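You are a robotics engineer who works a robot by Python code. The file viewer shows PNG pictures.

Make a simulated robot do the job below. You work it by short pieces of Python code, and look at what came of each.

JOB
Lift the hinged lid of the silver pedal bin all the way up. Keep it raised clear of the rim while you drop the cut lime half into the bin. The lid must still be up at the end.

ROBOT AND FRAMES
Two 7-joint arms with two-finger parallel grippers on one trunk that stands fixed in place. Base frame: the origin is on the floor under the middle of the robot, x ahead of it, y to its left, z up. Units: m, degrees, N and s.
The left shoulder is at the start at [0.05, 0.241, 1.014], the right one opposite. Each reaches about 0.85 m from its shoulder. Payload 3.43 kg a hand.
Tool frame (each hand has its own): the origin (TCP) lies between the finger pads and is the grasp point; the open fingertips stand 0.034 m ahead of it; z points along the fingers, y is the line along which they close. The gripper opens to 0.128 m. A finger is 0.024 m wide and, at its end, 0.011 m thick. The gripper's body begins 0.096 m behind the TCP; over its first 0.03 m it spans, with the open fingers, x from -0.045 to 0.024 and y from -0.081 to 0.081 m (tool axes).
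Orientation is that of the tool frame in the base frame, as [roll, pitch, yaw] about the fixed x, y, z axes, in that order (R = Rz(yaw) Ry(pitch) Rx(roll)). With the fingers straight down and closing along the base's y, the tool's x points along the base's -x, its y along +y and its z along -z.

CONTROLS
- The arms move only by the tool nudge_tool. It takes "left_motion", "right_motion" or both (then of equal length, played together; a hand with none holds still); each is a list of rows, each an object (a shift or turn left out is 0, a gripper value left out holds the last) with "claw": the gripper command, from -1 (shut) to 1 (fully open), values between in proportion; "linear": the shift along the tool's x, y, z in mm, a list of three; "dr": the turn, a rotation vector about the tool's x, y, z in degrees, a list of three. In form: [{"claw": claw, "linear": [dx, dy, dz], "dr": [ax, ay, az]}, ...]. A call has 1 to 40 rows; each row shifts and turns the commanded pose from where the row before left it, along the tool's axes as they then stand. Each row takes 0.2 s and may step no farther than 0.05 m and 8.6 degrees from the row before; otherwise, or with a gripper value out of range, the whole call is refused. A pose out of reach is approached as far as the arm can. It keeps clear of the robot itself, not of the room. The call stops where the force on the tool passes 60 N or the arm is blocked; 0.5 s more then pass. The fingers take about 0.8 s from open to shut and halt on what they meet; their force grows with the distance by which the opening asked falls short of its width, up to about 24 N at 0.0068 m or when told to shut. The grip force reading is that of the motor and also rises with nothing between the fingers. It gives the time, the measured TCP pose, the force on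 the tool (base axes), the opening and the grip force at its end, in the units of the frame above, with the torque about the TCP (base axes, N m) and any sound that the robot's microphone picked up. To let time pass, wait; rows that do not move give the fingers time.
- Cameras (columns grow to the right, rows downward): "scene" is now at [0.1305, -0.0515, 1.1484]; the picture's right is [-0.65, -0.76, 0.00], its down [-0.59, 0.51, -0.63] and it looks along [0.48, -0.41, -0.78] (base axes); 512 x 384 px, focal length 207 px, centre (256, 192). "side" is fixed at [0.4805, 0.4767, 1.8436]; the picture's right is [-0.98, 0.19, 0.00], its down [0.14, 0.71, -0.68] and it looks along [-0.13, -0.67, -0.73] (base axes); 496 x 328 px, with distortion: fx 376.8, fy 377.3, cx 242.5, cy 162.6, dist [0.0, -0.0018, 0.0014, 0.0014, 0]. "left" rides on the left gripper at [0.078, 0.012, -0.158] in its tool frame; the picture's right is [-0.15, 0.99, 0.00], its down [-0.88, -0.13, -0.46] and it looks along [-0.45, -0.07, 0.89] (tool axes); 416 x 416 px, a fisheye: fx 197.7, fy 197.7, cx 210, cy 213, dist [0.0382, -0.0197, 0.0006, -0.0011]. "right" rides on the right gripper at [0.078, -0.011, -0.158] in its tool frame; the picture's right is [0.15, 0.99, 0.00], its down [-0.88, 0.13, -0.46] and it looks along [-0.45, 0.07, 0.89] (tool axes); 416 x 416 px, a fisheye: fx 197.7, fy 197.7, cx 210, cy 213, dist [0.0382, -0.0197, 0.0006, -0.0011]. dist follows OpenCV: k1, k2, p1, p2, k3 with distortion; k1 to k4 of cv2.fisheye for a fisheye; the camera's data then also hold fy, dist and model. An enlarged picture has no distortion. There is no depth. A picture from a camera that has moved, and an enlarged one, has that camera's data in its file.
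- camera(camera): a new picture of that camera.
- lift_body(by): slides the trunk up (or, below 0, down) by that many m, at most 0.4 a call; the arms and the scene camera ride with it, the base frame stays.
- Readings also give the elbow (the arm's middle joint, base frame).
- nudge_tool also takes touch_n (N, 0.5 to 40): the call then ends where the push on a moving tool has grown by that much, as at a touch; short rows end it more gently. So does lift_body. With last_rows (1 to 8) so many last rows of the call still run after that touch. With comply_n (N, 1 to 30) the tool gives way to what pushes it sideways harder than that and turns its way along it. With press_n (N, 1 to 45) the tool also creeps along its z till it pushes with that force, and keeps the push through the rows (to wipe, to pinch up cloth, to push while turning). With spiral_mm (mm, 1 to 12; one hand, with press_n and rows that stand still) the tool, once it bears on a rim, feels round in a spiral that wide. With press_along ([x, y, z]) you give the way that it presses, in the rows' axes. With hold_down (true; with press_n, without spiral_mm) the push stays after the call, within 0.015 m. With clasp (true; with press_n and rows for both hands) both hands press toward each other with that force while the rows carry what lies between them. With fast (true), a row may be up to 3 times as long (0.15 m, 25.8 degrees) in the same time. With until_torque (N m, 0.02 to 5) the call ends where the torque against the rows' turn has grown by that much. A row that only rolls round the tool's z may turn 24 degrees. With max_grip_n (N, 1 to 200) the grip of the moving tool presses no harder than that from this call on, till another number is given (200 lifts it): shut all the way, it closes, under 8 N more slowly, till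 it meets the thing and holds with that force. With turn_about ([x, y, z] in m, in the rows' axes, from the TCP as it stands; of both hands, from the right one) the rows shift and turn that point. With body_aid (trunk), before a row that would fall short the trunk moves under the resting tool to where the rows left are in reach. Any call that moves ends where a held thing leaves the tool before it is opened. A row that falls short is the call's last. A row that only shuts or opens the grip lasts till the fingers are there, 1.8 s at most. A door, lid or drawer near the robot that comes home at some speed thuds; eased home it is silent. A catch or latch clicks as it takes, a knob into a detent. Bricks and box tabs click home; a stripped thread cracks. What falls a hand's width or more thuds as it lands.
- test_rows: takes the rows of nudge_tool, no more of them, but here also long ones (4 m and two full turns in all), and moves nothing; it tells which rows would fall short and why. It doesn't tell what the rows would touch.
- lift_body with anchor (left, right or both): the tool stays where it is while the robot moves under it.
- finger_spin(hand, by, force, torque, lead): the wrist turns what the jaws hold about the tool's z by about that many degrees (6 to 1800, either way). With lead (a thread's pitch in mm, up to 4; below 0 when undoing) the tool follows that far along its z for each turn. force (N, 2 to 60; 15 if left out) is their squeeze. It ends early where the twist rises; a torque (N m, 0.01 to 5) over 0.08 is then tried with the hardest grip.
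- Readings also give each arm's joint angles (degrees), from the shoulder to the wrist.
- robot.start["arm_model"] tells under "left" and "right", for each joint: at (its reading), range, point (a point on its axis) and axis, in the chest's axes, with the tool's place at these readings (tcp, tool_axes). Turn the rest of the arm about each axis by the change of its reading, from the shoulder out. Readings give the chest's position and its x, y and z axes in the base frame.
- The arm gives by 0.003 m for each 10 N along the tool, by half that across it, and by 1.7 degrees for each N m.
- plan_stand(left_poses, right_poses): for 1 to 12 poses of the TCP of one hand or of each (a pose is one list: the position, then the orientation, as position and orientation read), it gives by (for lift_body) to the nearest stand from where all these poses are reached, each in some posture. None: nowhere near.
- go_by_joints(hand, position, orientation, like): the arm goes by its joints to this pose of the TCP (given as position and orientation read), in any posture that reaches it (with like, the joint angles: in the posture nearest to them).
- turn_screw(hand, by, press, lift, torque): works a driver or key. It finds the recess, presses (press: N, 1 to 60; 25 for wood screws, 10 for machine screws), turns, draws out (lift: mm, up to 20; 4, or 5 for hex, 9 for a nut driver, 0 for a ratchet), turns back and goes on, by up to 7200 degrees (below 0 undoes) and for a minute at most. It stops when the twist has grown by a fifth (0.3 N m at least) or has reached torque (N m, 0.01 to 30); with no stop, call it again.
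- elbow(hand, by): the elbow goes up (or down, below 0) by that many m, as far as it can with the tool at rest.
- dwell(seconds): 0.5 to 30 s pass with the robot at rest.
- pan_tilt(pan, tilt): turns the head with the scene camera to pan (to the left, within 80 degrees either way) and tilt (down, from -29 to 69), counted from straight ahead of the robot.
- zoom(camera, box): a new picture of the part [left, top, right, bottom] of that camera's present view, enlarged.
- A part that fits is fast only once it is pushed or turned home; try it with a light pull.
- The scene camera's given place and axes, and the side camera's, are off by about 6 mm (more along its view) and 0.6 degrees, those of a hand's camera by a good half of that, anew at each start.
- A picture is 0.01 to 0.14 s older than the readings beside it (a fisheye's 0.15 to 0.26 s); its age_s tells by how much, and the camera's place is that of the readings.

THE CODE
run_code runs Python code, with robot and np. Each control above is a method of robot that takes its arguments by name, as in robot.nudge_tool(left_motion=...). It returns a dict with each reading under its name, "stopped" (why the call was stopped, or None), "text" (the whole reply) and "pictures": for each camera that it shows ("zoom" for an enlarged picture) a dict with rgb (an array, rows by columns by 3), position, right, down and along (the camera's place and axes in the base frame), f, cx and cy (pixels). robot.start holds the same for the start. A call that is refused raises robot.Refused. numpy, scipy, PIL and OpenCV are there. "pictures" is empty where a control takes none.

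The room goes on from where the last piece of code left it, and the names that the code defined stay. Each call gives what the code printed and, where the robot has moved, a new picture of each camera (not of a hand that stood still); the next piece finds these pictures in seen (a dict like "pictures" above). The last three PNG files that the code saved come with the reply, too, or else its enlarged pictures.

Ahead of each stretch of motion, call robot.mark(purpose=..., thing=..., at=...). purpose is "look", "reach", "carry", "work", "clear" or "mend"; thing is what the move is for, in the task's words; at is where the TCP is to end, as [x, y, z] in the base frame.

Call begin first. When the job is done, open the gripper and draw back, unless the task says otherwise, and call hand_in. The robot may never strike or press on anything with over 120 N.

Request:
begin()

```text
The code runs in /workdir/runs/start0.
time: 0.0
left_position: [0.3015, -0.0474, 1.2022]
left_orientation: [-180.0, 0.1, -179.9]
left_contact_force: [-0.4, -0.2, -0.7]
left_ft_torque: [0.0, 0.0, -0.01]
left_grip_width: 0.128
left_grasp_force: 0.0
left_joint angles: [157.5, -7.3, -107.1, 49.2, -21.6, 115.2, -117.6]
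left_elbow: [0.171, 0.1836, 1.2916]
right_position: [0.3602, -0.4667, 1.2025]
right_orientation: [-179.8, 0.0, -179.8]
right_contact_force: [-0.4, 0.1, -0.1]
right_ft_torque: [-0.01, 0.02, 0.02]
right_grip_width: 0.1281
right_grasp_force: 0.1
right_joint angles: [156.3, 2.4, 119.1, 48.8, 21.5, 115.2, 130.5]
right_elbow: [0.1836, -0.2717, 1.2934]
trunk travel left (down, up): [-0.185, 0.216]
chest position: [0.0002, -0.0007, 1.0134]
chest axes: [[1.0, 0.0, 0.0], [0.0, 1.0, 0.0], [0.0, 0.0, 1.0]]
head pan, tilt: [-40.4, 51.2]
at 0 s; pictures: scene, right, left, side
```

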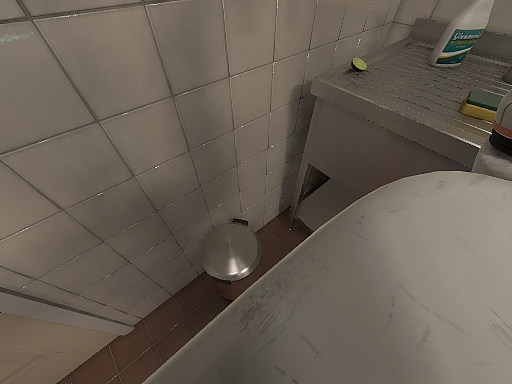

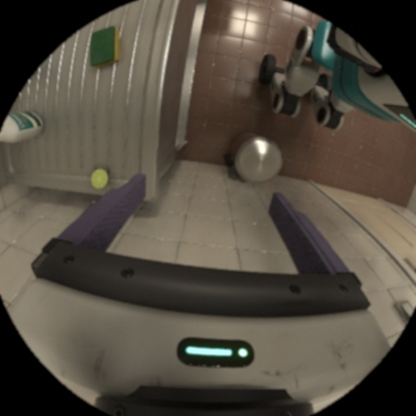

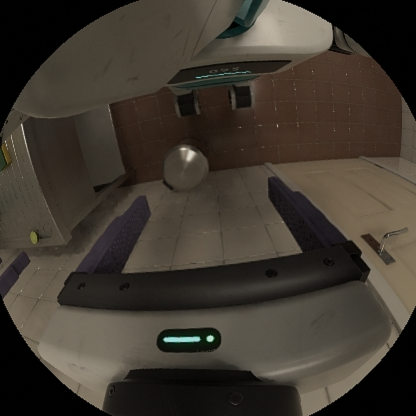

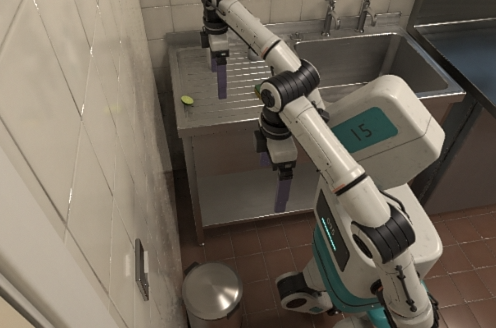

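```python
from PIL import Image
import json
print(robot.start.keys())
print(robot.start['arm_model'])
for k,p in robot.start['pictures'].items():
    print(k,{a:b for a,b in p.items() if a!='rgb'})
def sv(p,name):
    Image.fromarray(np.asarray(p['rgb']).astype(np.uint8)).save(name)
z1=robot.zoom(camera='scene',box=[180,205,285,305])['pictures']['zoom']
z2=robot.zoom(camera='side',box=[170,245,260,328])['pictures']['zoom']
z3=robot.zoom(camera='left',box=[150,130,225,205])['pictures']['zoom']
for i,z in enumerate([z1,z2,z3]):
    print({a:b for a,b in z.items() if a!='rgb'}, z['rgb'].shape)
    sv(z,f'z{i}.png')
```

```text
dict_keys(['stopped', 'text', 'time', 'left_position', 'left_orientation', 'left_contact_force', 'left_ft_torque', 'left_grip_width', 'left_grasp_force', 'left_joint angles', 'left_elbow', 'right_position', 'right_orientation', 'right_contact_force', 'right_ft_torque', 'right_grip_width', 'right_grasp_force', 'right_joint angles', 'right_elbow', 'trunk travel left (down, up)', 'chest position', 'chest axes', 'head pan, tilt', 'pictures', 'arm_model'])
{'left': {'at': [157.47, -7.34, -107.07, 49.2, -21.6, 115.16, -117.55], 'range': [[-66.0, 170.0], [-23.0, 147.0], [-147.0, 147.0], [2.0, 144.0], [-164.0, 164.0], [-115.0, 115.0], [-172.0, 172.0]], 'point': [[0.05, 0.1768, 0.0], [0.05, 0.2412, 0.0], [0.0853, 0.2293, 0.0852], [0.1723, 0.1826, 0.2795], [0.2153, 0.1161, 0.3374], [0.3006, -0.0473, 0.4247], [0.3007, -0.0475, 0.3697]], 'axis': [[0.0, -1.0, 0.0], [-0.9237, 0.0, 0.3832], [-0.3801, 0.1278, -0.9161], [0.8974, 0.2911, -0.3317], [-0.4181, 0.8012, -0.4281], [0.8863, 0.4631, 0.0011], [-0.0025, 0.0023, 1.0]], 'slides': [False, False, False, False, False, False, False], 'tcp': [0.3012, -0.0479, 0.1887], 'tool_axes': [[-1.0, -0.0006, -0.0025], [-0.0006,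 1.0, -0.0023], [0.0025, -0.0023, -1.0]]}, 'right': {'at': [156.31, 2.43, 119.13, 48.84, 21.51, 115.16, 130.55], 'range': [[-66.0, 170.0], [-23.0, 147.0], [-147.0, 147.0], [2.0, 144.0], [-164.0, 164.0], [-115.0, 115.0], [-172.0, 172.0]], 'point': [[0.05, -0.1767, 0.0], [0.05, -0.2411, 0.0], [0.0873, -0.2451, 0.0851], [0.1831, -0.2718, 0.279], [0.24, -0.3267, 0.337], [0.3601, -0.4664, 0.4246], [0.3602, -0.4667, 0.3696]], 'axis': [[0.0, -1.0, 0.0], [0.9157, 0.0, -0.4019], [0.4015, -0.0425, 0.9149], [0.8082, 0.4864, -0.3321], [0.5886, -0.685, 0.4292], [0.7587, 0.6514, -0.001], [0.0022, -0.004, -1.0]], 'slides': [False, False, False, False, False, False, False], 'tcp': [0.3606, -0.4674, 0.1886], 'tool_axes': [[-1.0, -0.0017, -0.0022], [-0.0017, 1.0, -0.004], [0.0022, -0.004, -1.0]]}}
scene {'position': array([ 0.1305, -0.0515,  1.1484]), 'right': array([-0.6483, -0.7614,  0.    ]), 'down': array([-0.5936,  0.5054, -0.6263]), 'along': array([ 0.4768, -0.406 , -0.7796]), 'f': 207.4, 'cx': 256.0, 'cy': 192.0, 'age_s': 0.03}
right {'position': array([ 0.2831, -0.4765,  1.3609]), 'right': array([-0.1467,  0.9892, -0.0048]), 'down': array([0.8799, 0.1327, 0.4562]), 'along': array([ 0.4518,  0.0627, -0.8899]), 'f': 197.7, 'cx': 210.0, 'cy': 213.0, 'fy': 197.7, 'dist': array([ 0.0382, -0.0197,  0.0006, -0.0011]), 'model': 'fisheye', 'age_s': 0.162}
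left {'position': array([ 0.2231, -0.0367,  1.3598]), 'right': array([ 0.1454,  0.9894, -0.0019]), 'down': array([ 0.8797, -0.1284,  0.4579]), 'along': array([ 0.4528, -0.0683, -0.889 ]), 'f': 197.7, 'cx': 210.0, 'cy': 213.0, 'fy': 197.7, 'dist': array([ 0.0382, -0.0197,  0.0006, -0.0011]), 'model': 'fisheye', 'age_s': 0.207}
side {'position': array([0.4805, 0.4767, 1.8436]), 'right': array([-0.9812,  0.1929,  0.    ]), 'down': array([ 0.1405,  0.715 , -0.6849]), 'along': array([-0.1321, -0.672 , -0.7286]), 'f': 376.8, 'cx': 242.5, 'cy': 162.6, 'fy': 377.3, 'dist': array([ 0.    , -0.0018,  0.0014,  0.0014,  0.    ]), 'model': 'radial', 'age_s': 0.049}
{'position': array([ 0.1305, -0.0515,  1.1484]), 'right': array([-0.6483, -0.7614,  0.    ]), 'down': array([-0.5936,  0.5054, -0.6263]), 'along': array([ 0.4768, -0.406 , -0.7796]), 'f': 796.5, 'cx': 346.2, 'cy': -49.9, 'age_s': 0.03} (384, 512, 3)
{'position': array([0.4805, 0.4767, 1.8436]), 'right': array([-0.9812,  0.1929,  0.    ]), 'down': array([ 0.1405,  0.715 , -0.6849]), 'along': array([-0.1321, -0.672 , -0.7286]), 'f': 1476.6, 'cx': 355.9, 'cy': -322.2, 'age_s': 0.049} (324, 496, 3)
{'position': array([ 0.2231, -0.0367,  1.3598]), 'right': array([ 0.1454,  0.9894, -0.0019]), 'down': array([ 0.8797, -0.1284,  0.4579]), 'along': array([ 0.4528, -0.0683, -0.889 ]), 'f': 998.5, 'cx': 332.9, 'cy': 456.5, 'age_s': 0.207} (416, 416, 3)
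at 0 s; pictures: z0.png, z1.png, z2.png
```

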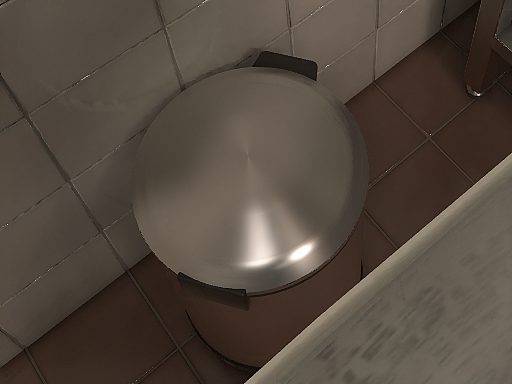

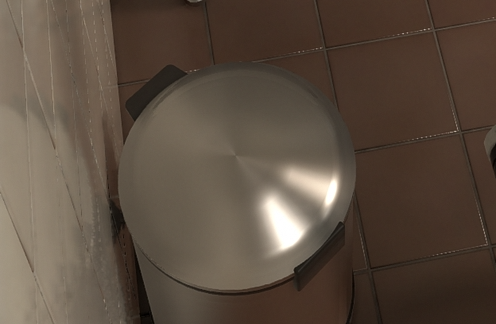

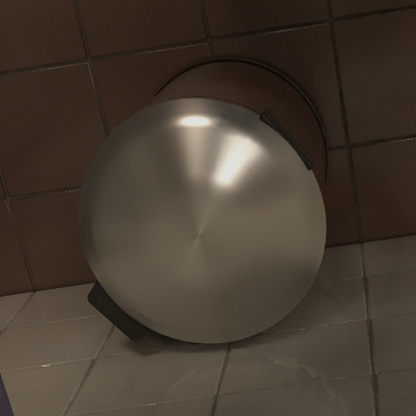

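```python
z4=robot.zoom(camera='right',box=[222,125,292,195])['pictures']['zoom']
z5=robot.zoom(camera='scene',box=[200,255,250,295])['pictures']['zoom']
z6=robot.zoom(camera='scene',box=[215,208,265,248])['pictures']['zoom']
for i,z in enumerate([z4,z5,z6]):
    print({a:b for a,b in z.items() if a!='rgb'}, z['rgb'].shape)
    im=np.clip((z['rgb']/255.)**0.6*255,0,255).astype(np.uint8)
    Image.fromarray(im).resize((im.shape[1]*2,im.shape[0]*2),Image.LANCZOS).save(f'z{i}.png')
```

```text
{'position': array([ 0.2831, -0.4765,  1.3609]), 'right': array([-0.1467,  0.9892, -0.0048]), 'down': array([0.8799, 0.1327, 0.4562]), 'along': array([ 0.4518,  0.0627, -0.8899]), 'f': 1011.1, 'cx': -59.6, 'cy': 507.9, 'age_s': 0.162} (416, 416, 3)
{'position': array([ 0.1305, -0.0515,  1.1484]), 'right': array([-0.6483, -0.7614,  0.    ]), 'down': array([-0.5936,  0.5054, -0.6263]), 'along': array([ 0.4768, -0.406 , -0.7796]), 'f': 1991.2, 'cx': 553.6, 'cy': -604.8, 'age_s': 0.03} (384, 512, 3)
{'position': array([ 0.1305, -0.0515,  1.1484]), 'right': array([-0.6483, -0.7614,  0.    ]), 'down': array([-0.5936,  0.5054, -0.6263]), 'along': array([ 0.4768, -0.406 , -0.7796]), 'f': 1991.2, 'cx': 409.6, 'cy': -153.6, 'age_s': 0.03} (384, 512, 3)
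at 0 s; pictures: z0.png, z1.png, z2.png
```

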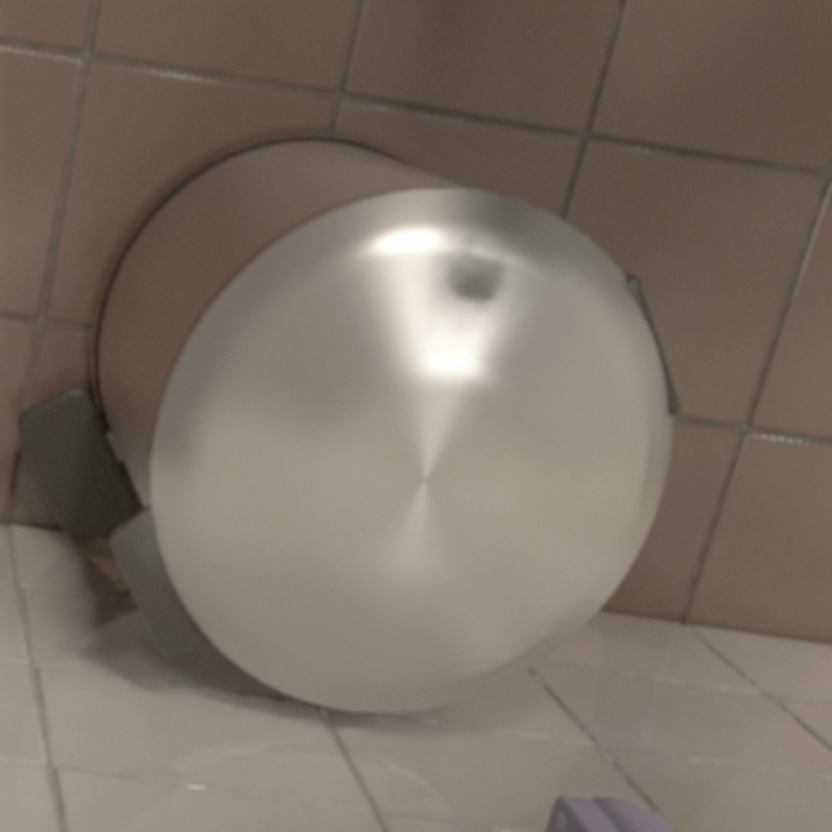

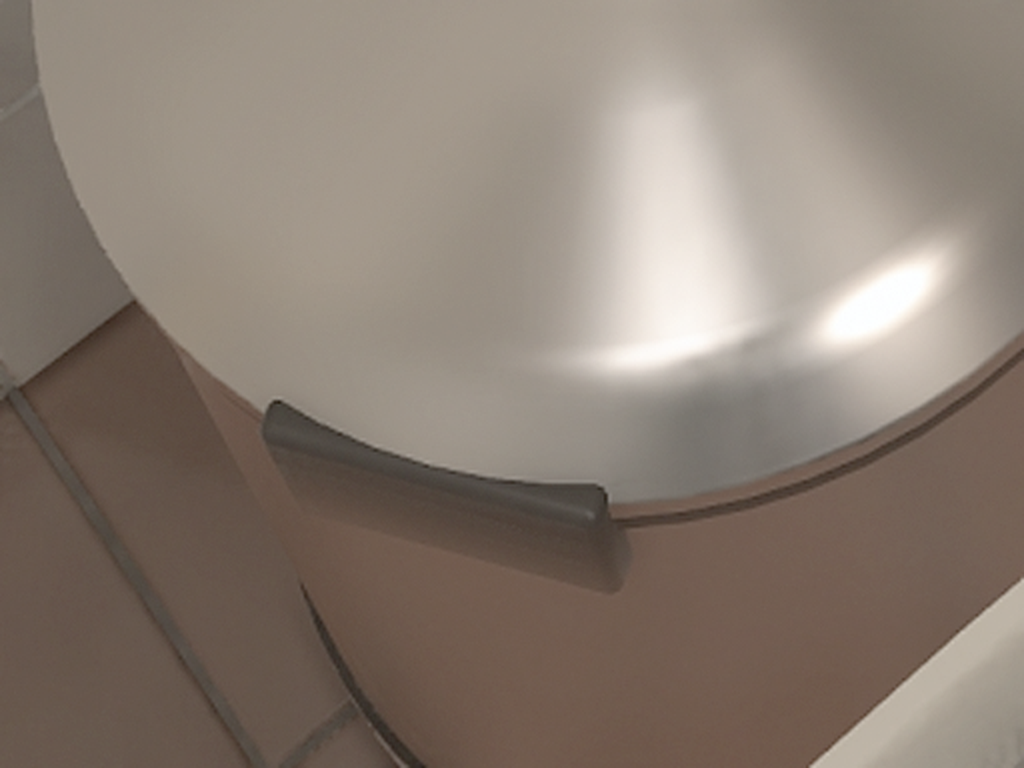

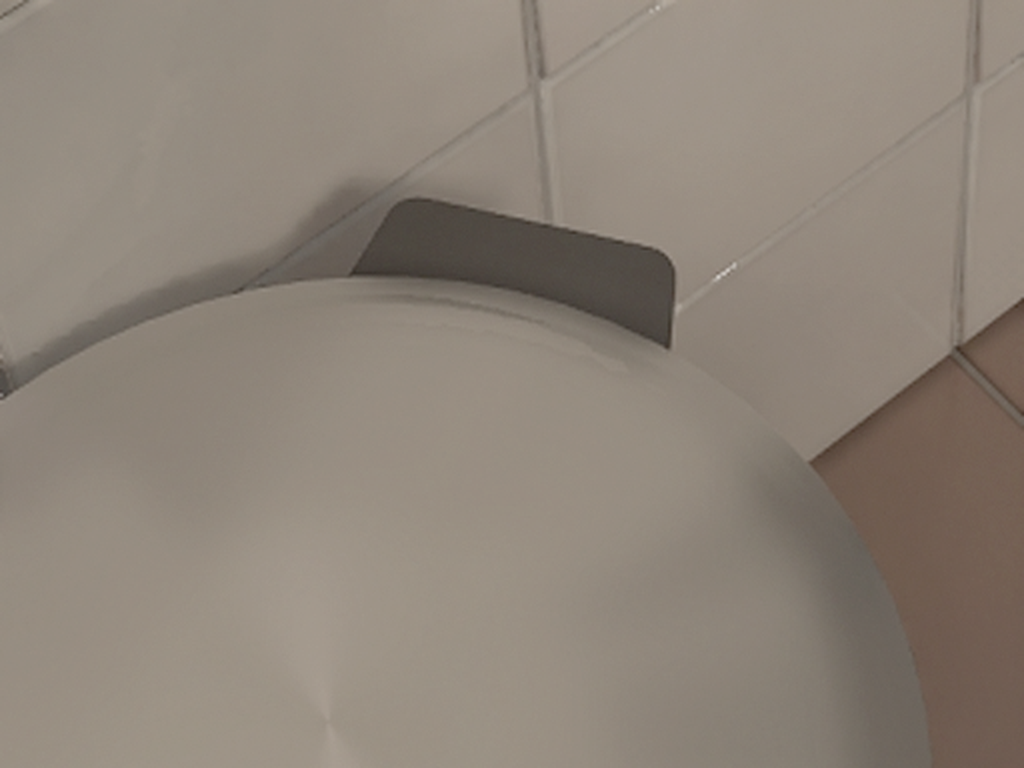

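```python
import cv2
from scipy.spatial.transform import Rotation as Rot
from scipy.optimize import least_squares
np.set_printoptions(precision=4,suppress=True,linewidth=160)
def ray(p,u,v):
    x=(u-p['cx'])/p['f']; y=(v-p['cy'])/p.get('fy',p['f'])
    if p.get('model')=='fisheye':
        td=np.hypot(x,y); k=p['dist']; t=td
        for _ in range(20):
            t=td/(1+k[0]*t**2+k[1]*t**4+k[2]*t**6+k[3]*t**8)
        d=np.sin(t)*(x/td*p['right']+y/td*p['down'])+np.cos(t)*p['along']
    else:
        d=x*p['right']+y*p['down']+p['along']
    return np.array(p['position']),d/np.linalg.norm(d)
def proj(p,X):
    X=np.atleast_2d(X)-p['position']
    x=X@p['right'];y=X@p['down'];z=X@p['along']
    if p.get('model')=='fisheye':
        r=np.hypot(x,y); t=np.arctan2(r,z);k=p['dist']
        td=t*(1+k[0]*t**2+k[1]*t**4+k[2]*t**6+k[3]*t**8)
        return np.c_[p['cx']+p['f']*td*x/r,p['cy']+p['f']*td*y/r]
    return np.c_[p['cx']+p['f']*x/z,p['cy']+p.get('fy',p['f'])*y/z]
def tri(obs):
    A=np.zeros((3,3));b=np.zeros(3);rs=[ray(*o) for o in obs]
    for o,d in rs:
        M=np.eye(3)-np.outer(d,d);A+=M;b+=M@o
    X=np.linalg.solve(A,b)
    return X,np.array([np.linalg.norm(np.cross(X-o,d)) for o,d in rs])
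def onz(p,u,v,z):
    o,d=ray(p,u,v);return o+d*(z-o[2])/d[2]
print('apex',tri([(z1,247,153),(z2,235,156),(z3,199,234),(z4,213,240.5),(z6,164,360)]))
print('tab corner wall side',tri([(z6,202,97),(z2,124,103),(z3,136,343),(z4,83,330)]))
print('tab corner other',tri([(z6,338,126),(z2,170,63),(z3,86,298),(z4,54,269)]))
print('hinge A (wall side)',tri([(z5,133,211),(z2,297,273),(z3,313,166),(z4,339.5,206)]))
print('hinge B',tri([(z5,302,260),(z2,344,224),(z3,266,108),(z4,318,137)]))
l1=robot.zoom(camera='scene',box=[338,50,378,80])['pictures']['zoom']
l2=robot.zoom(camera='right',box=[75,155,123,203])['pictures']['zoom']
l3=robot.zoom(camera='side',box=[165,85,210,115])['pictures']['zoom']
for i,z in enumerate([l1,l2,l3]):
    print({a:b for a,b in z.items() if a!='rgb'}, z['rgb'].shape)
    sv(z,f'z{i}.png')
```

```text
apex (array([ 0.4564, -0.2013,  0.4028]), array([0.0056, 0.0191, 0.0045, 0.0048, 0.0077]))
tab corner wall side (array([ 0.5671, -0.2986,  0.3701]), array([0.0118, 0.0179, 0.0029, 0.005 ]))
tab corner other (array([ 0.5133, -0.3383,  0.3674]), array([0.0108, 0.0179, 0.0039, 0.0053]))
hinge A (wall side) (array([ 0.4129, -0.085 ,  0.3794]), array([0.0086, 0.0169, 0.0037, 0.0056]))
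hinge B (array([ 0.3566, -0.123 ,  0.3791]), array([0.0078, 0.019 , 0.0067, 0.0051]))
{'position': array([ 0.1305, -0.0515,  1.1484]), 'right': array([-0.6483, -0.7614,  0.    ]), 'down': array([-0.5936,  0.5054, -0.6263]), 'along': array([ 0.4768, -0.406 , -0.7796]), 'f': 2654.9, 'cx': -1049.6, 'cy': 1817.6, 'age_s': 0.03} (384, 512, 3)
{'position': array([ 0.2831, -0.4765,  1.3609]), 'right': array([-0.1467,  0.9892, -0.0048]), 'down': array([0.8799, 0.1327, 0.4562]), 'along': array([ 0.4518,  0.0627, -0.8899]), 'f': 1160.4, 'cx': 958.5, 'cy': 444.7, 'age_s': 0.162} (416, 416, 3)
{'position': array([0.4805, 0.4767, 1.8436]), 'right': array([-0.9812,  0.1929,  0.    ]), 'down': array([ 0.1405,  0.715 , -0.6849]), 'along': array([-0.1321, -0.672 , -0.7286]), 'f': 4059.5, 'cx': 841.7, 'cy': 836.7, 'age_s': 0.049} (324, 496, 3)
at 0 s; pictures: z0.png, z1.png, z2.png
```

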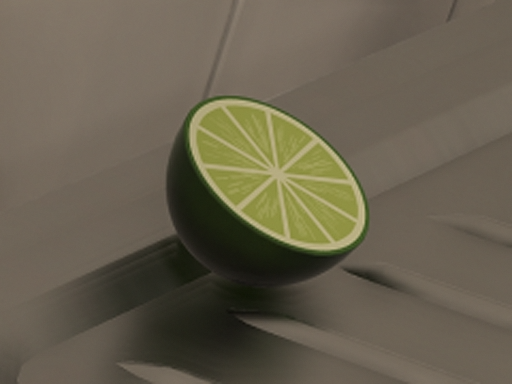

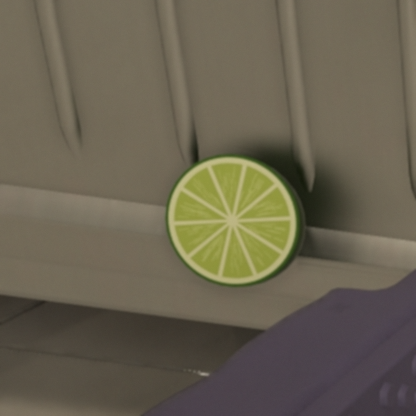

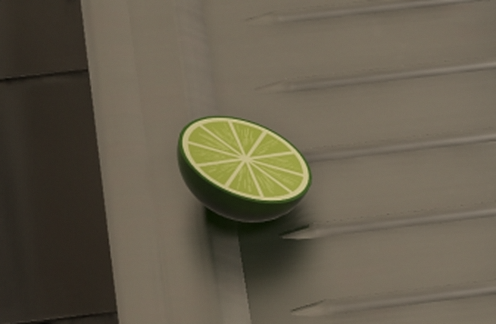

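```python
print('lime',tri([(l1,279,174),(l2,232,220),(l3,246,158)]))
print('lime',tri([(l1,279,174),(l2,232,220)]))
print('apex',tri([(z1,247,153),(z3,199,234),(z4,213,240.5)]))
print('apex',tri([(z3,199,234),(z4,213,240.5)]))
w1=robot.zoom(camera='scene',box=[270,20,512,250])['pictures']['zoom']
w2=robot.zoom(camera='right',box=[60,40,340,220])['pictures']['zoom']
w3=robot.zoom(camera='side',box=[130,20,400,328])['pictures']['zoom']
for i,z in enumerate([w1,w2,w3]):
    print({a:b for a,b in z.items() if a!='rgb'}, z['rgb'].shape)
    im=np.clip((z['rgb']/255.)**0.7*255,0,255).astype(np.uint8)
    Image.fromarray(im).resize((im.shape[1]*2,im.shape[0]*2),Image.LANCZOS).save(f'z{i}.png')
```

```text
lime (array([ 0.4615, -0.7562,  0.9045]), array([0.0068, 0.0066, 0.0126]))
lime (array([ 0.4608, -0.7522,  0.8988]), array([0.0008, 0.0008]))
apex (array([ 0.4519, -0.1991,  0.4061]), array([0.0033, 0.0035, 0.0006]))
apex (array([ 0.4504, -0.2012,  0.4139]), array([0.0007, 0.0007]))
{'position': array([ 0.1305, -0.0515,  1.1484]), 'right': array([-0.6483, -0.7614,  0.    ]), 'down': array([-0.5936,  0.5054, -0.6263]), 'along': array([ 0.4768, -0.406 , -0.7796]), 'f': 346.3, 'cx': 84.6, 'cy': 287.2, 'age_s': 0.03} (384, 512, 3)
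{'position': array([ 0.2831, -0.4765,  1.3609]), 'right': array([-0.1467,  0.9892, -0.0048]), 'down': array([0.8799, 0.1327, 0.4562]), 'along': array([ 0.4518,  0.0627, -0.8899]), 'f': 127.6, 'cx': 273.5, 'cy': 273.5, 'age_s': 0.162} (416, 416, 3)
{'position': array([0.4805, 0.4767, 1.8436]), 'right': array([-0.9812,  0.1929,  0.    ]), 'down': array([ 0.1405,  0.715 , -0.6849]), 'along': array([-0.1321, -0.672 , -0.7286]), 'f': 397.0, 'cx': 226.3, 'cy': 150.4, 'age_s': 0.049} (324, 496, 3)
at 0 s; pictures: z0.png, z1.png, z2.png
```

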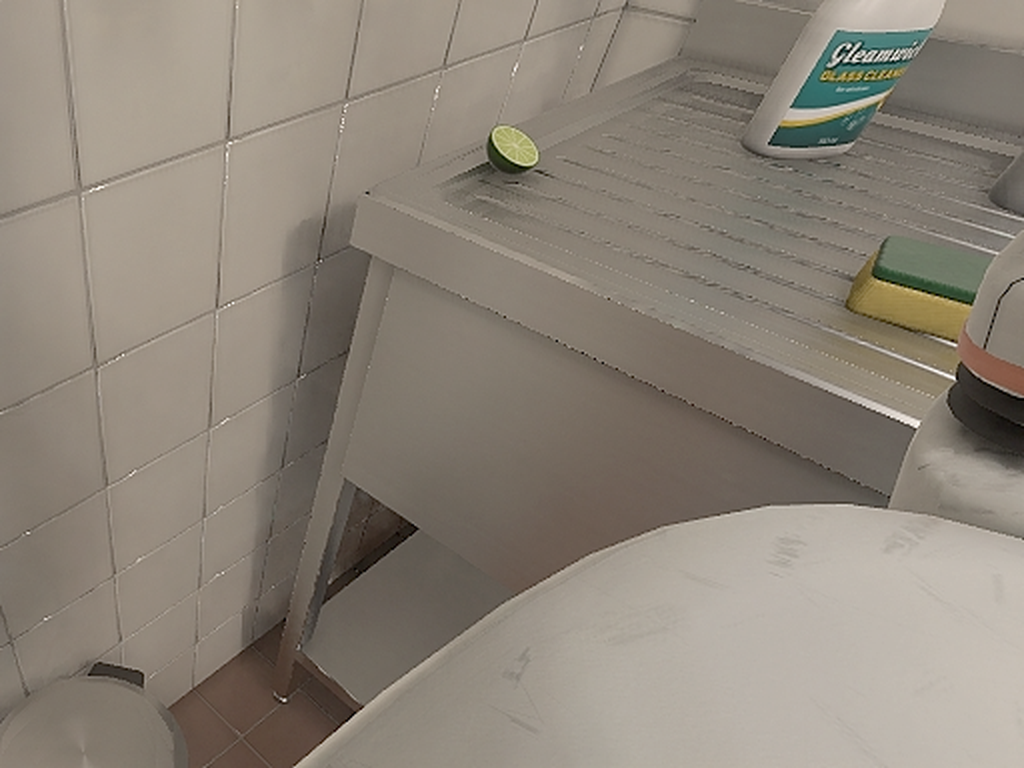

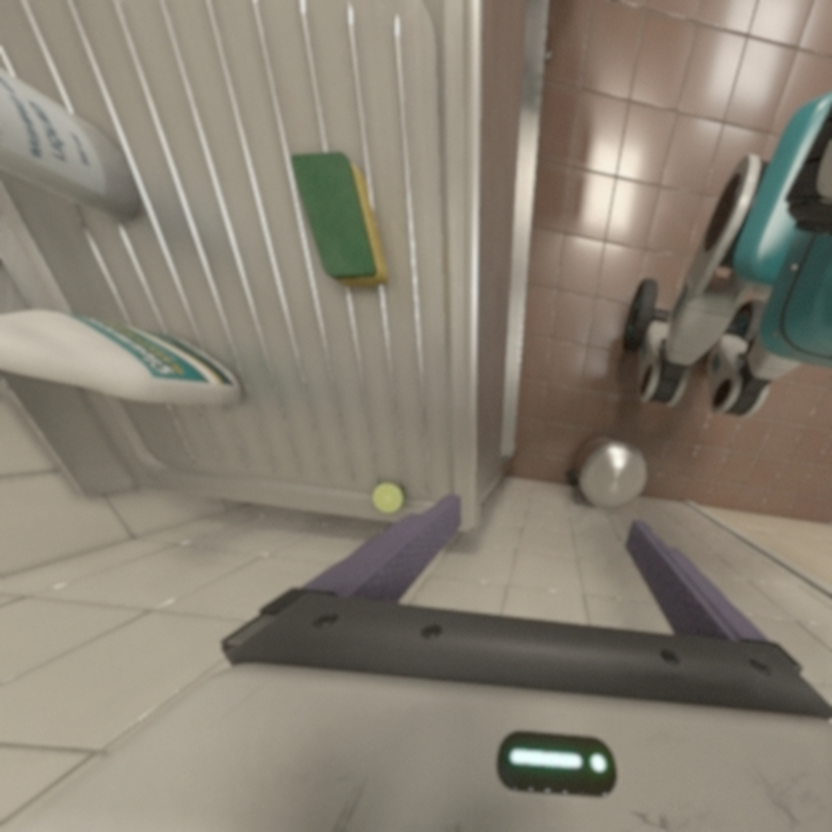

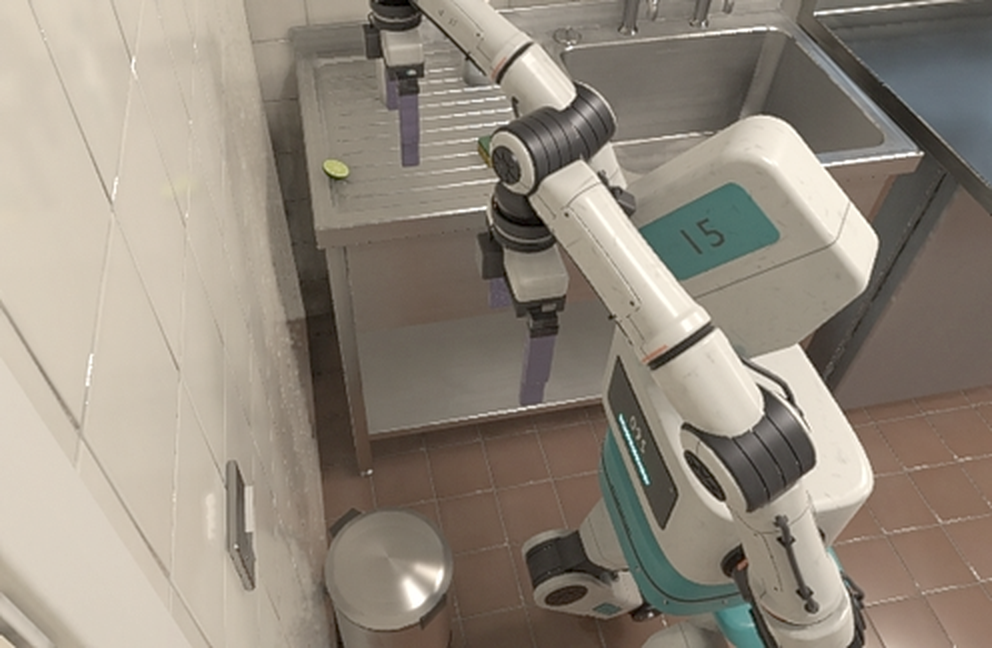

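```python
for p,u,v in [(z3,0,296),(z3,90,283),(z3,330,248),(z3,416,237),(z4,0,261.5),(z4,340,311),(z4,416,320.5),(z1,0,369),(z1,130,268),(z1,375,81),(z1,440,31),(z2,110,0),(z2,122,130),(z2,140,322)]:
    print(onz(p,u,v,0))
print('sink corner',tri([(w1,179,97),(w2,236,265),(w3,158,116)]))
print('sink leg',onz(w1,141,350,0),onz(w3,184,237,0))
S0=robot.start['pictures']
for k in ['left','right','scene']:
    im=np.clip((S0[k]['rgb']/255.)**0.7*255,0,255).astype(np.uint8)
    Image.fromarray(im).resize((im.shape[1]*3,im.shape[0]*3),Image.LANCZOS).save(f'{k}.png')
```

```text
[ 0.5948 -0.5704  0.    ]
[ 0.5947 -0.4394  0.    ]
[ 0.5942 -0.098   0.    ]
[0.5961 0.0214 0.    ]
[ 0.594 -0.356  0.   ]
[0.5918 0.1172 0.    ]
[0.5892 0.2249 0.    ]
[0.5928 0.146  0.    ]
[ 0.5944 -0.0488  0.    ]
[ 0.5935 -0.5076  0.    ]
[ 0.5938 -0.6567  0.    ]
[ 0.6106 -0.6741  0.    ]
[ 0.6109 -0.4734  0.    ]
[ 0.6109 -0.22    0.    ]
sink corner (array([ 0.5132, -0.6027,  0.8869]), array([0.0074, 0.0057, 0.0115]))
sink leg [ 0.4694 -0.6151  0.    ] [ 0.487 -0.65   0.   ]
at 0 s; pictures: left.png, right.png, scene.png
```

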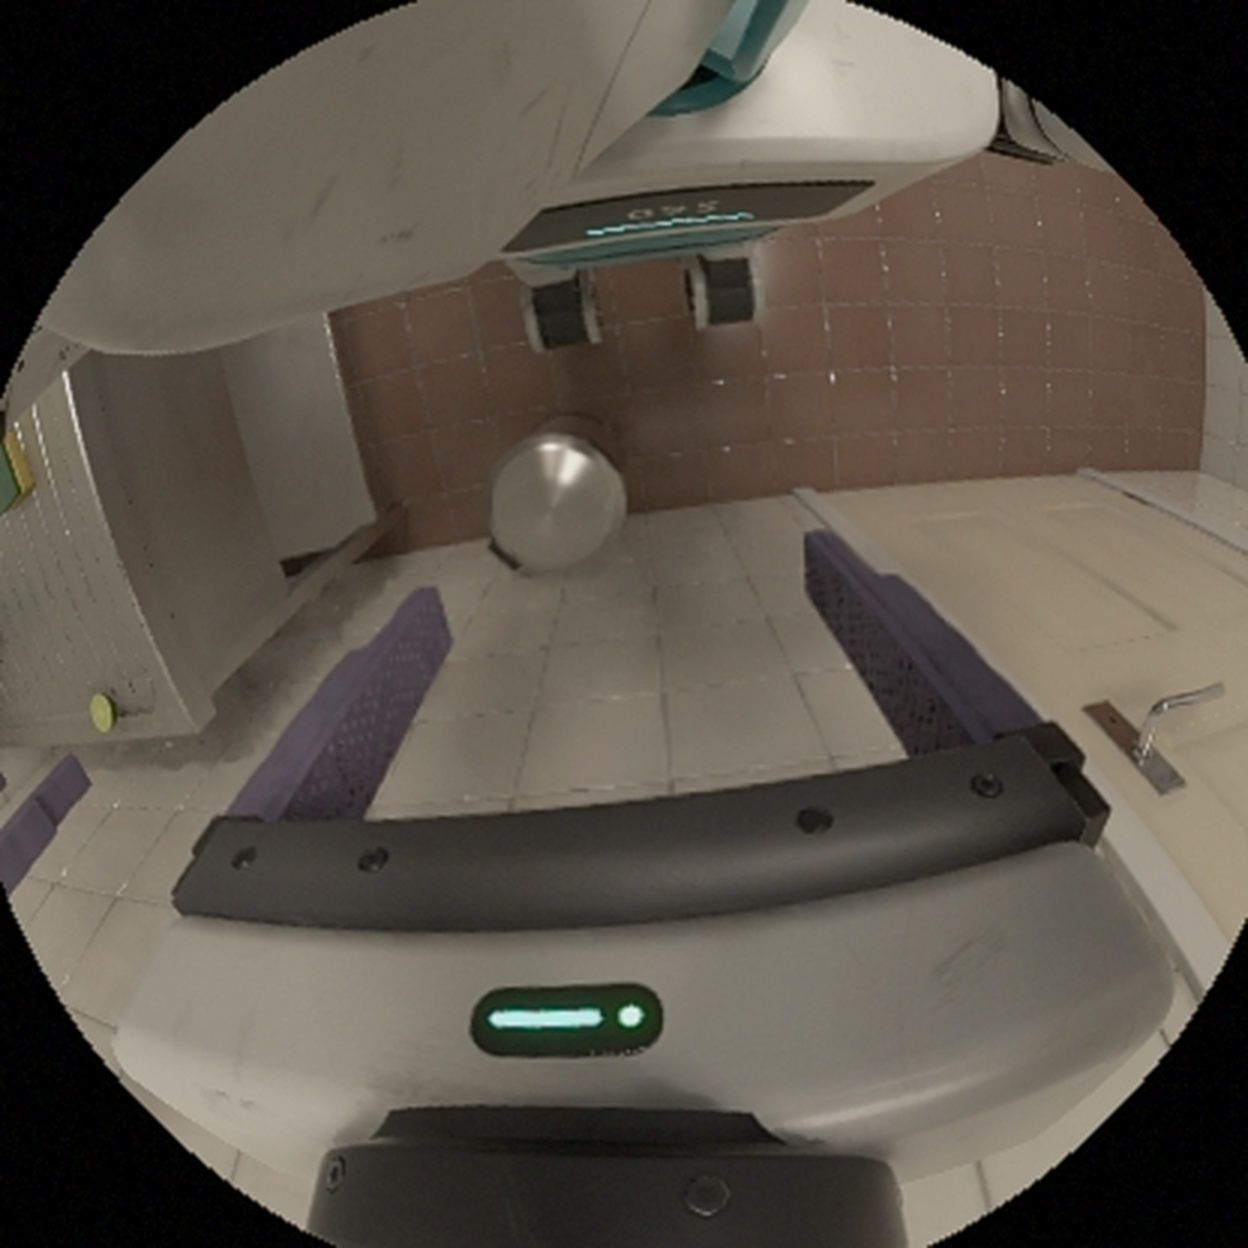

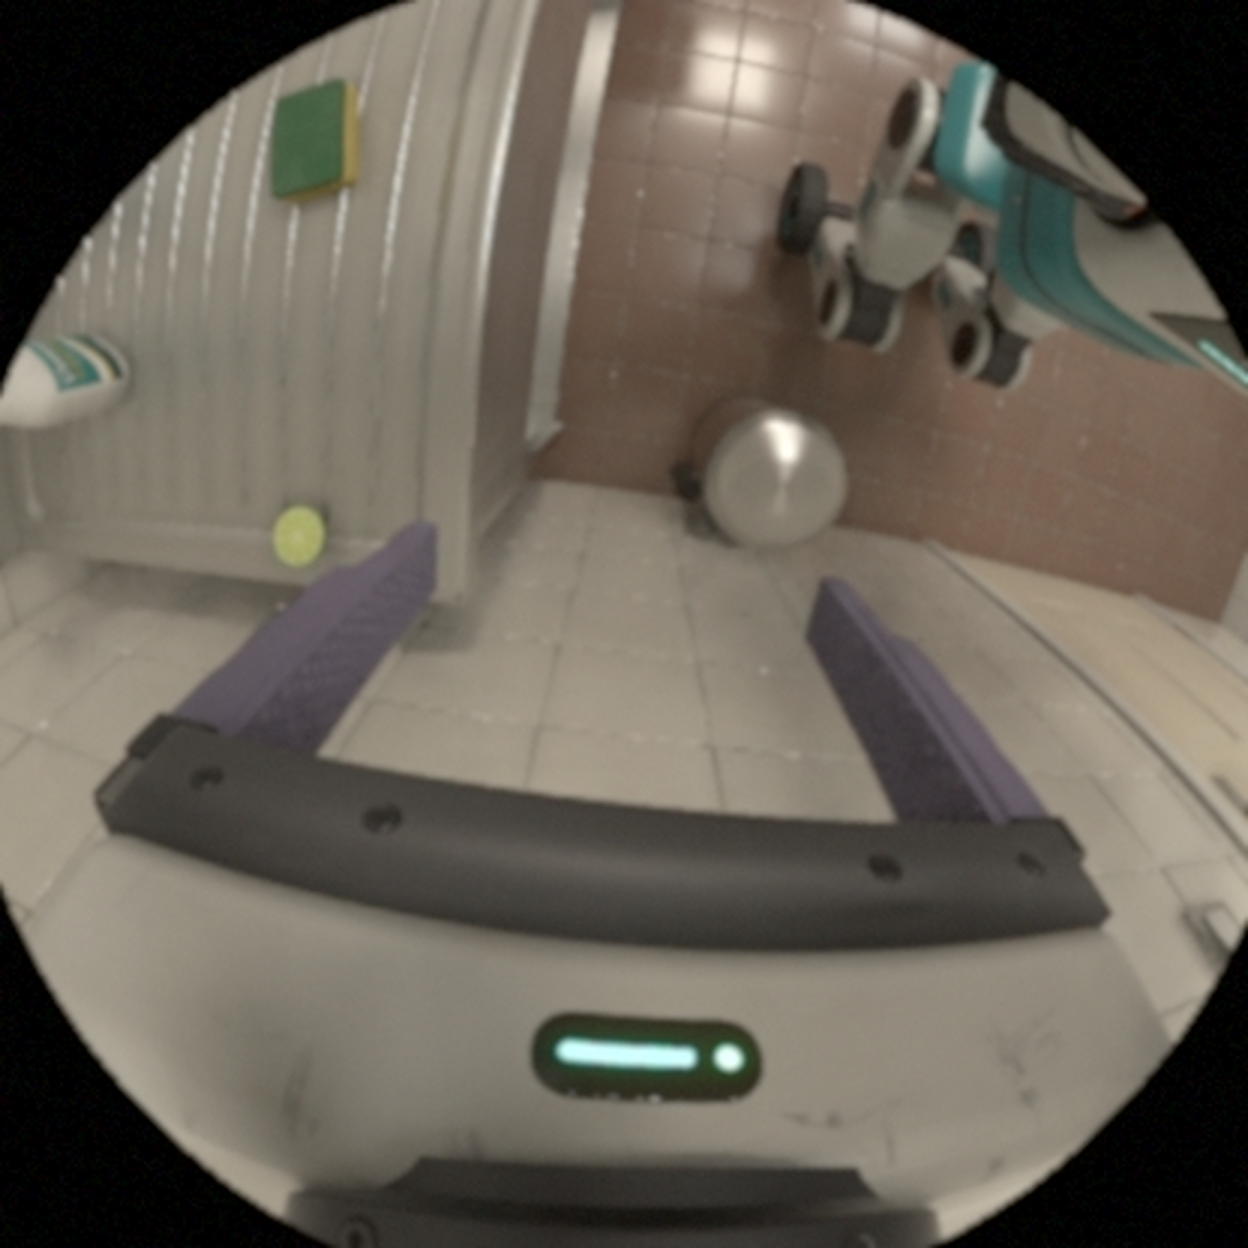

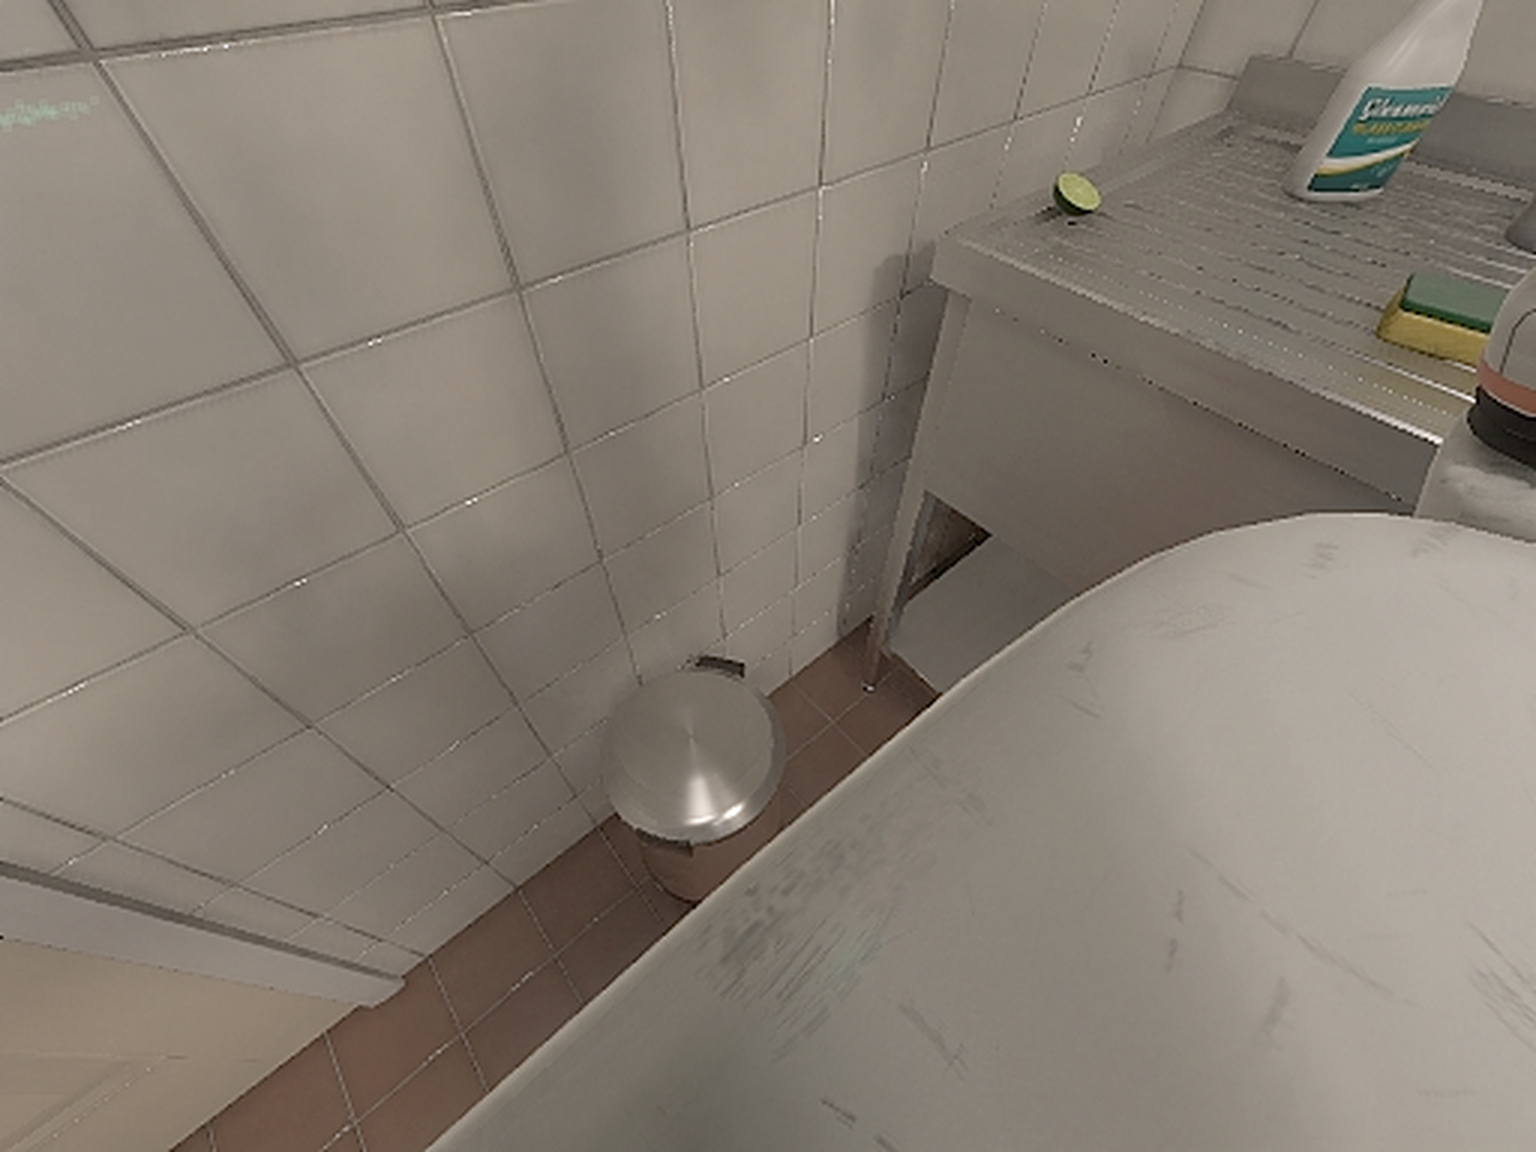

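```python
k1=robot.zoom(camera='right',box=[245,20,365,140])['pictures']['zoom']
k2=robot.zoom(camera='left',box=[150,55,270,175])['pictures']['zoom']
k3=robot.zoom(camera='side',box=[250,230,400,328])['pictures']['zoom']
for i,z in enumerate([k1,k2,k3]):
    im=np.clip((z['rgb']/255.)**0.7*255,0,255).astype(np.uint8)
    Image.fromarray(im).resize((im.shape[1]*2,im.shape[0]*2),Image.LANCZOS).save(f'z{i}.png')
AM=robot.start['arm_model']
def fk(hand,q,chest):
    m=AM[hand];R=np.eye(3);t=np.zeros(3);pts=[]
    for i in range(7):
        a=np.array(m['axis'][i]);a/=np.linalg.norm(a);p=np.array(m['point'][i])
        pts.append(R@p+t+chest)
        Ri=Rot.from_rotvec(a*np.radians(q[i]-m['at'][i])).as_matrix()
        t=t+R@(p-Ri@p);R=R@Ri
    return R@np.array(m['tcp'])+t+chest,R@np.array(m['tool_axes']).T,np.array(pts)
print(fk('right',np.zeros(7),np.zeros(3)))
print(fk('left',np.zeros(7),np.zeros(3)))
```

```text
(array([ 0.05  , -0.2413, -0.846 ]), array([[-1.    ,  0.0001,  0.    ],
       [ 0.0001,  1.    , -0.0002],
       [-0.    , -0.0002, -1.    ]]), array([[ 0.05  , -0.1767,  0.    ],
       [ 0.05  , -0.2411,  0.    ],
       [ 0.05  , -0.2412, -0.093 ],
       [ 0.0701, -0.2412, -0.31  ],
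       [ 0.0501, -0.2413, -0.406 ],
       [ 0.05  , -0.2413, -0.61  ],
       [ 0.05  , -0.2413, -0.665 ]]))
(array([ 0.05  ,  0.2412, -0.846 ]), array([[-1.    ,  0.    , -0.0001],
       [ 0.    ,  1.    , -0.    ],
       [ 0.0001, -0.    , -1.    ]]), array([[ 0.05  ,  0.1768,  0.    ],
       [ 0.05  ,  0.2412,  0.    ],
       [ 0.05  ,  0.2412, -0.093 ],
       [ 0.07  ,  0.2411, -0.31  ],
       [ 0.05  ,  0.2411, -0.4061],
       [ 0.05  ,  0.2411, -0.61  ],
       [ 0.05  ,  0.2412, -0.665 ]]))
at 0 s; pictures: z0.png, z1.png, z2.png
```

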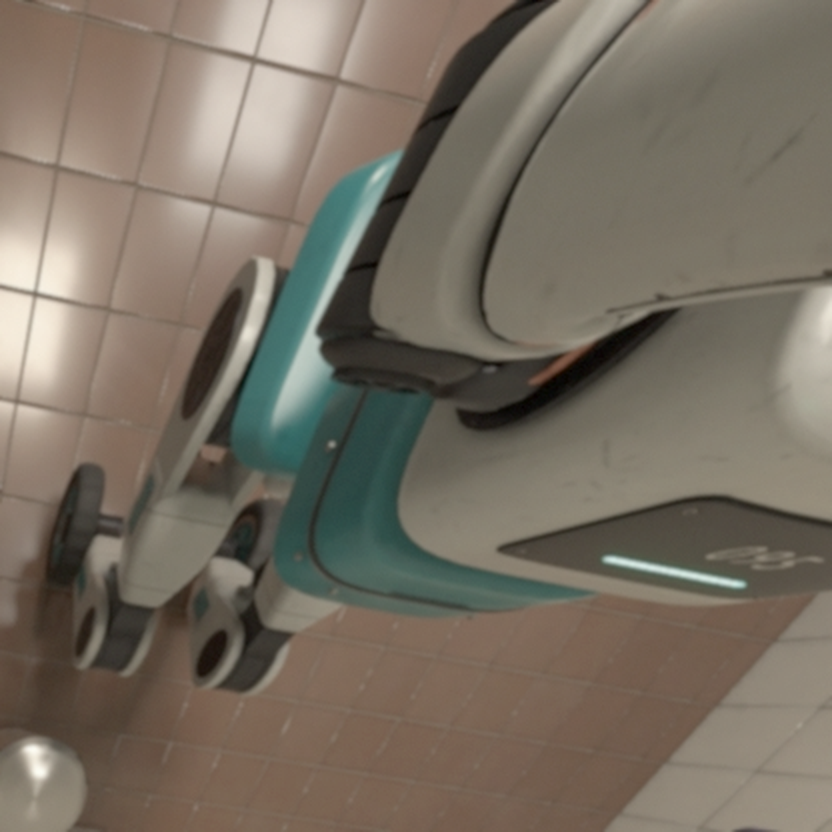

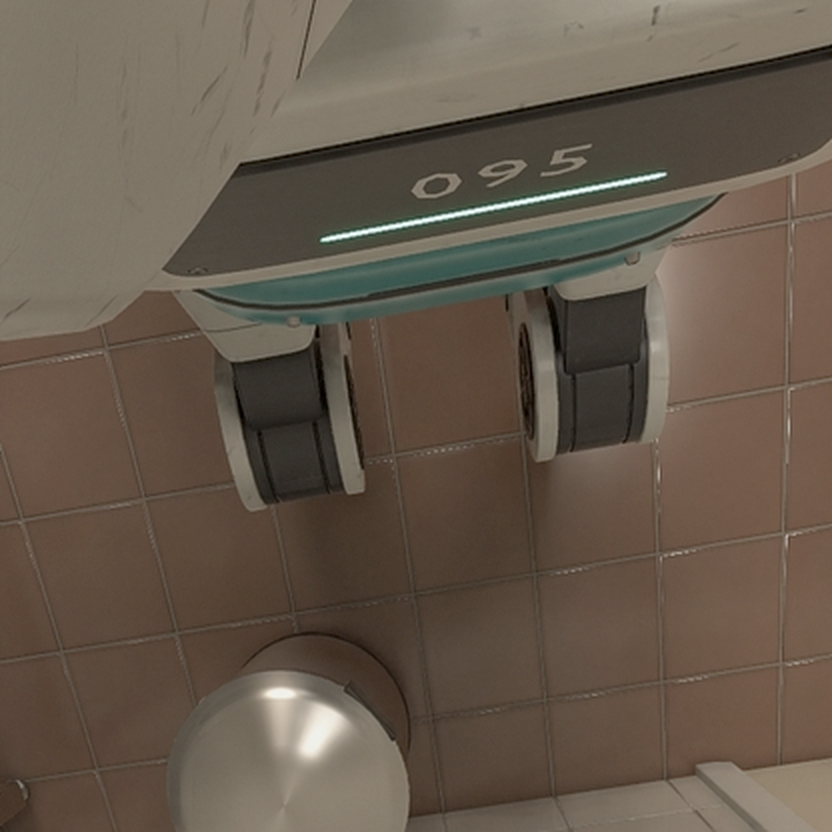

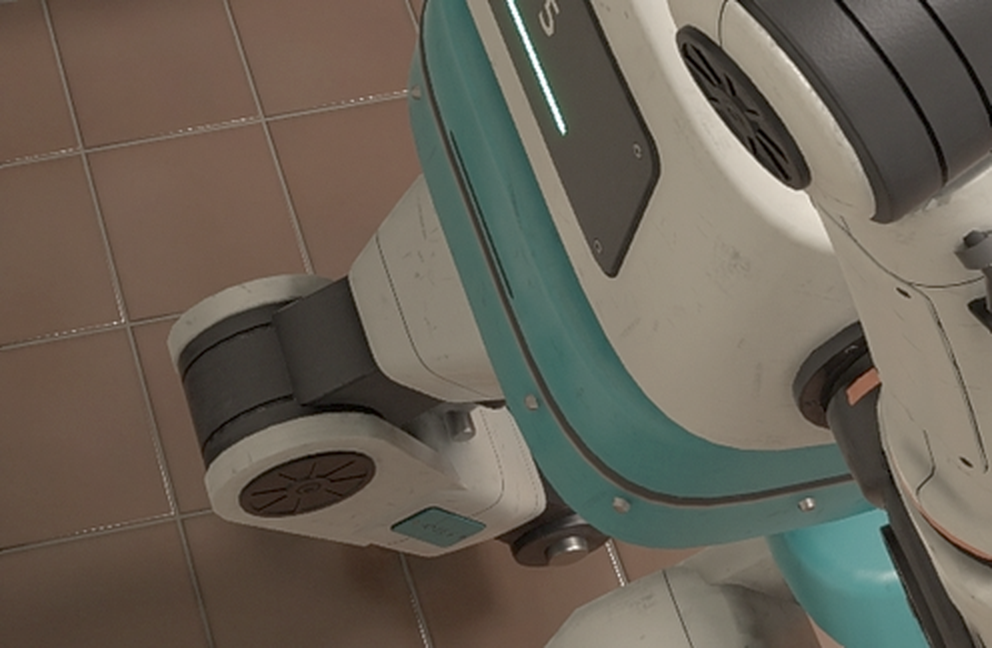

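```python
print('Rknee inner',tri([(k3,154,243.5),(k2,174.5,200)]))
print('Lknee inner',tri([(k1,106,327.5),(k2,262,196)]))
def ony(p,u,v,y):
    o,d=ray(p,u,v);return o+d*(y-o[1])/d[1]
for y in (-0.19,-0.2,-0.21):
    print(y,'hip',ony(k1,106,177.5,y),'knee',ony(k1,43,317,y),'wheel',ony(k1,34,264,y))
print('knee front',onz(k2,150,250,0.33))
print('bin base',[onz(z3,u,v,0.01) for u,v in [(165,88),(235,57),(300,95),(327,160)]],[onz(z4,u,v,0.01) for u,v in [(45,180),(75,110),(150,69)]])
```

```text
Rknee inner (array([ 0.1376, -0.0867,  0.365 ]), array([0.0128, 0.0128]))
Lknee inner (array([0.1415, 0.062 , 0.4109]), array([0.0039, 0.0039]))
-0.19 hip [-0.1205 -0.19    0.6091] knee [ 0.1414 -0.19    0.4189] wheel [-0.1088 -0.19    0.0589]
-0.2 hip [-0.1065 -0.2     0.6353] knee [ 0.1464 -0.2     0.4518] wheel [-0.0951 -0.2     0.1044]
-0.21 hip [-0.0924 -0.21    0.6616] knee [ 0.1513 -0.21    0.4846] wheel [-0.0814 -0.21    0.1498]
knee front [ 0.1929 -0.1427  0.33  ]
bin base [array([ 0.3554, -0.2757,  0.01  ]), array([ 0.3321, -0.1802,  0.01  ]), array([ 0.3889, -0.1063,  0.01  ]), array([ 0.4743, -0.0841,  0.01  ])] [array([ 0.4799, -0.3178,  0.01  ]), array([ 0.3917, -0.297 ,  0.01  ]), array([ 0.332 , -0.2158,  0.01  ])]
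at 0 s; pictures: none, as the robot has not moved
```

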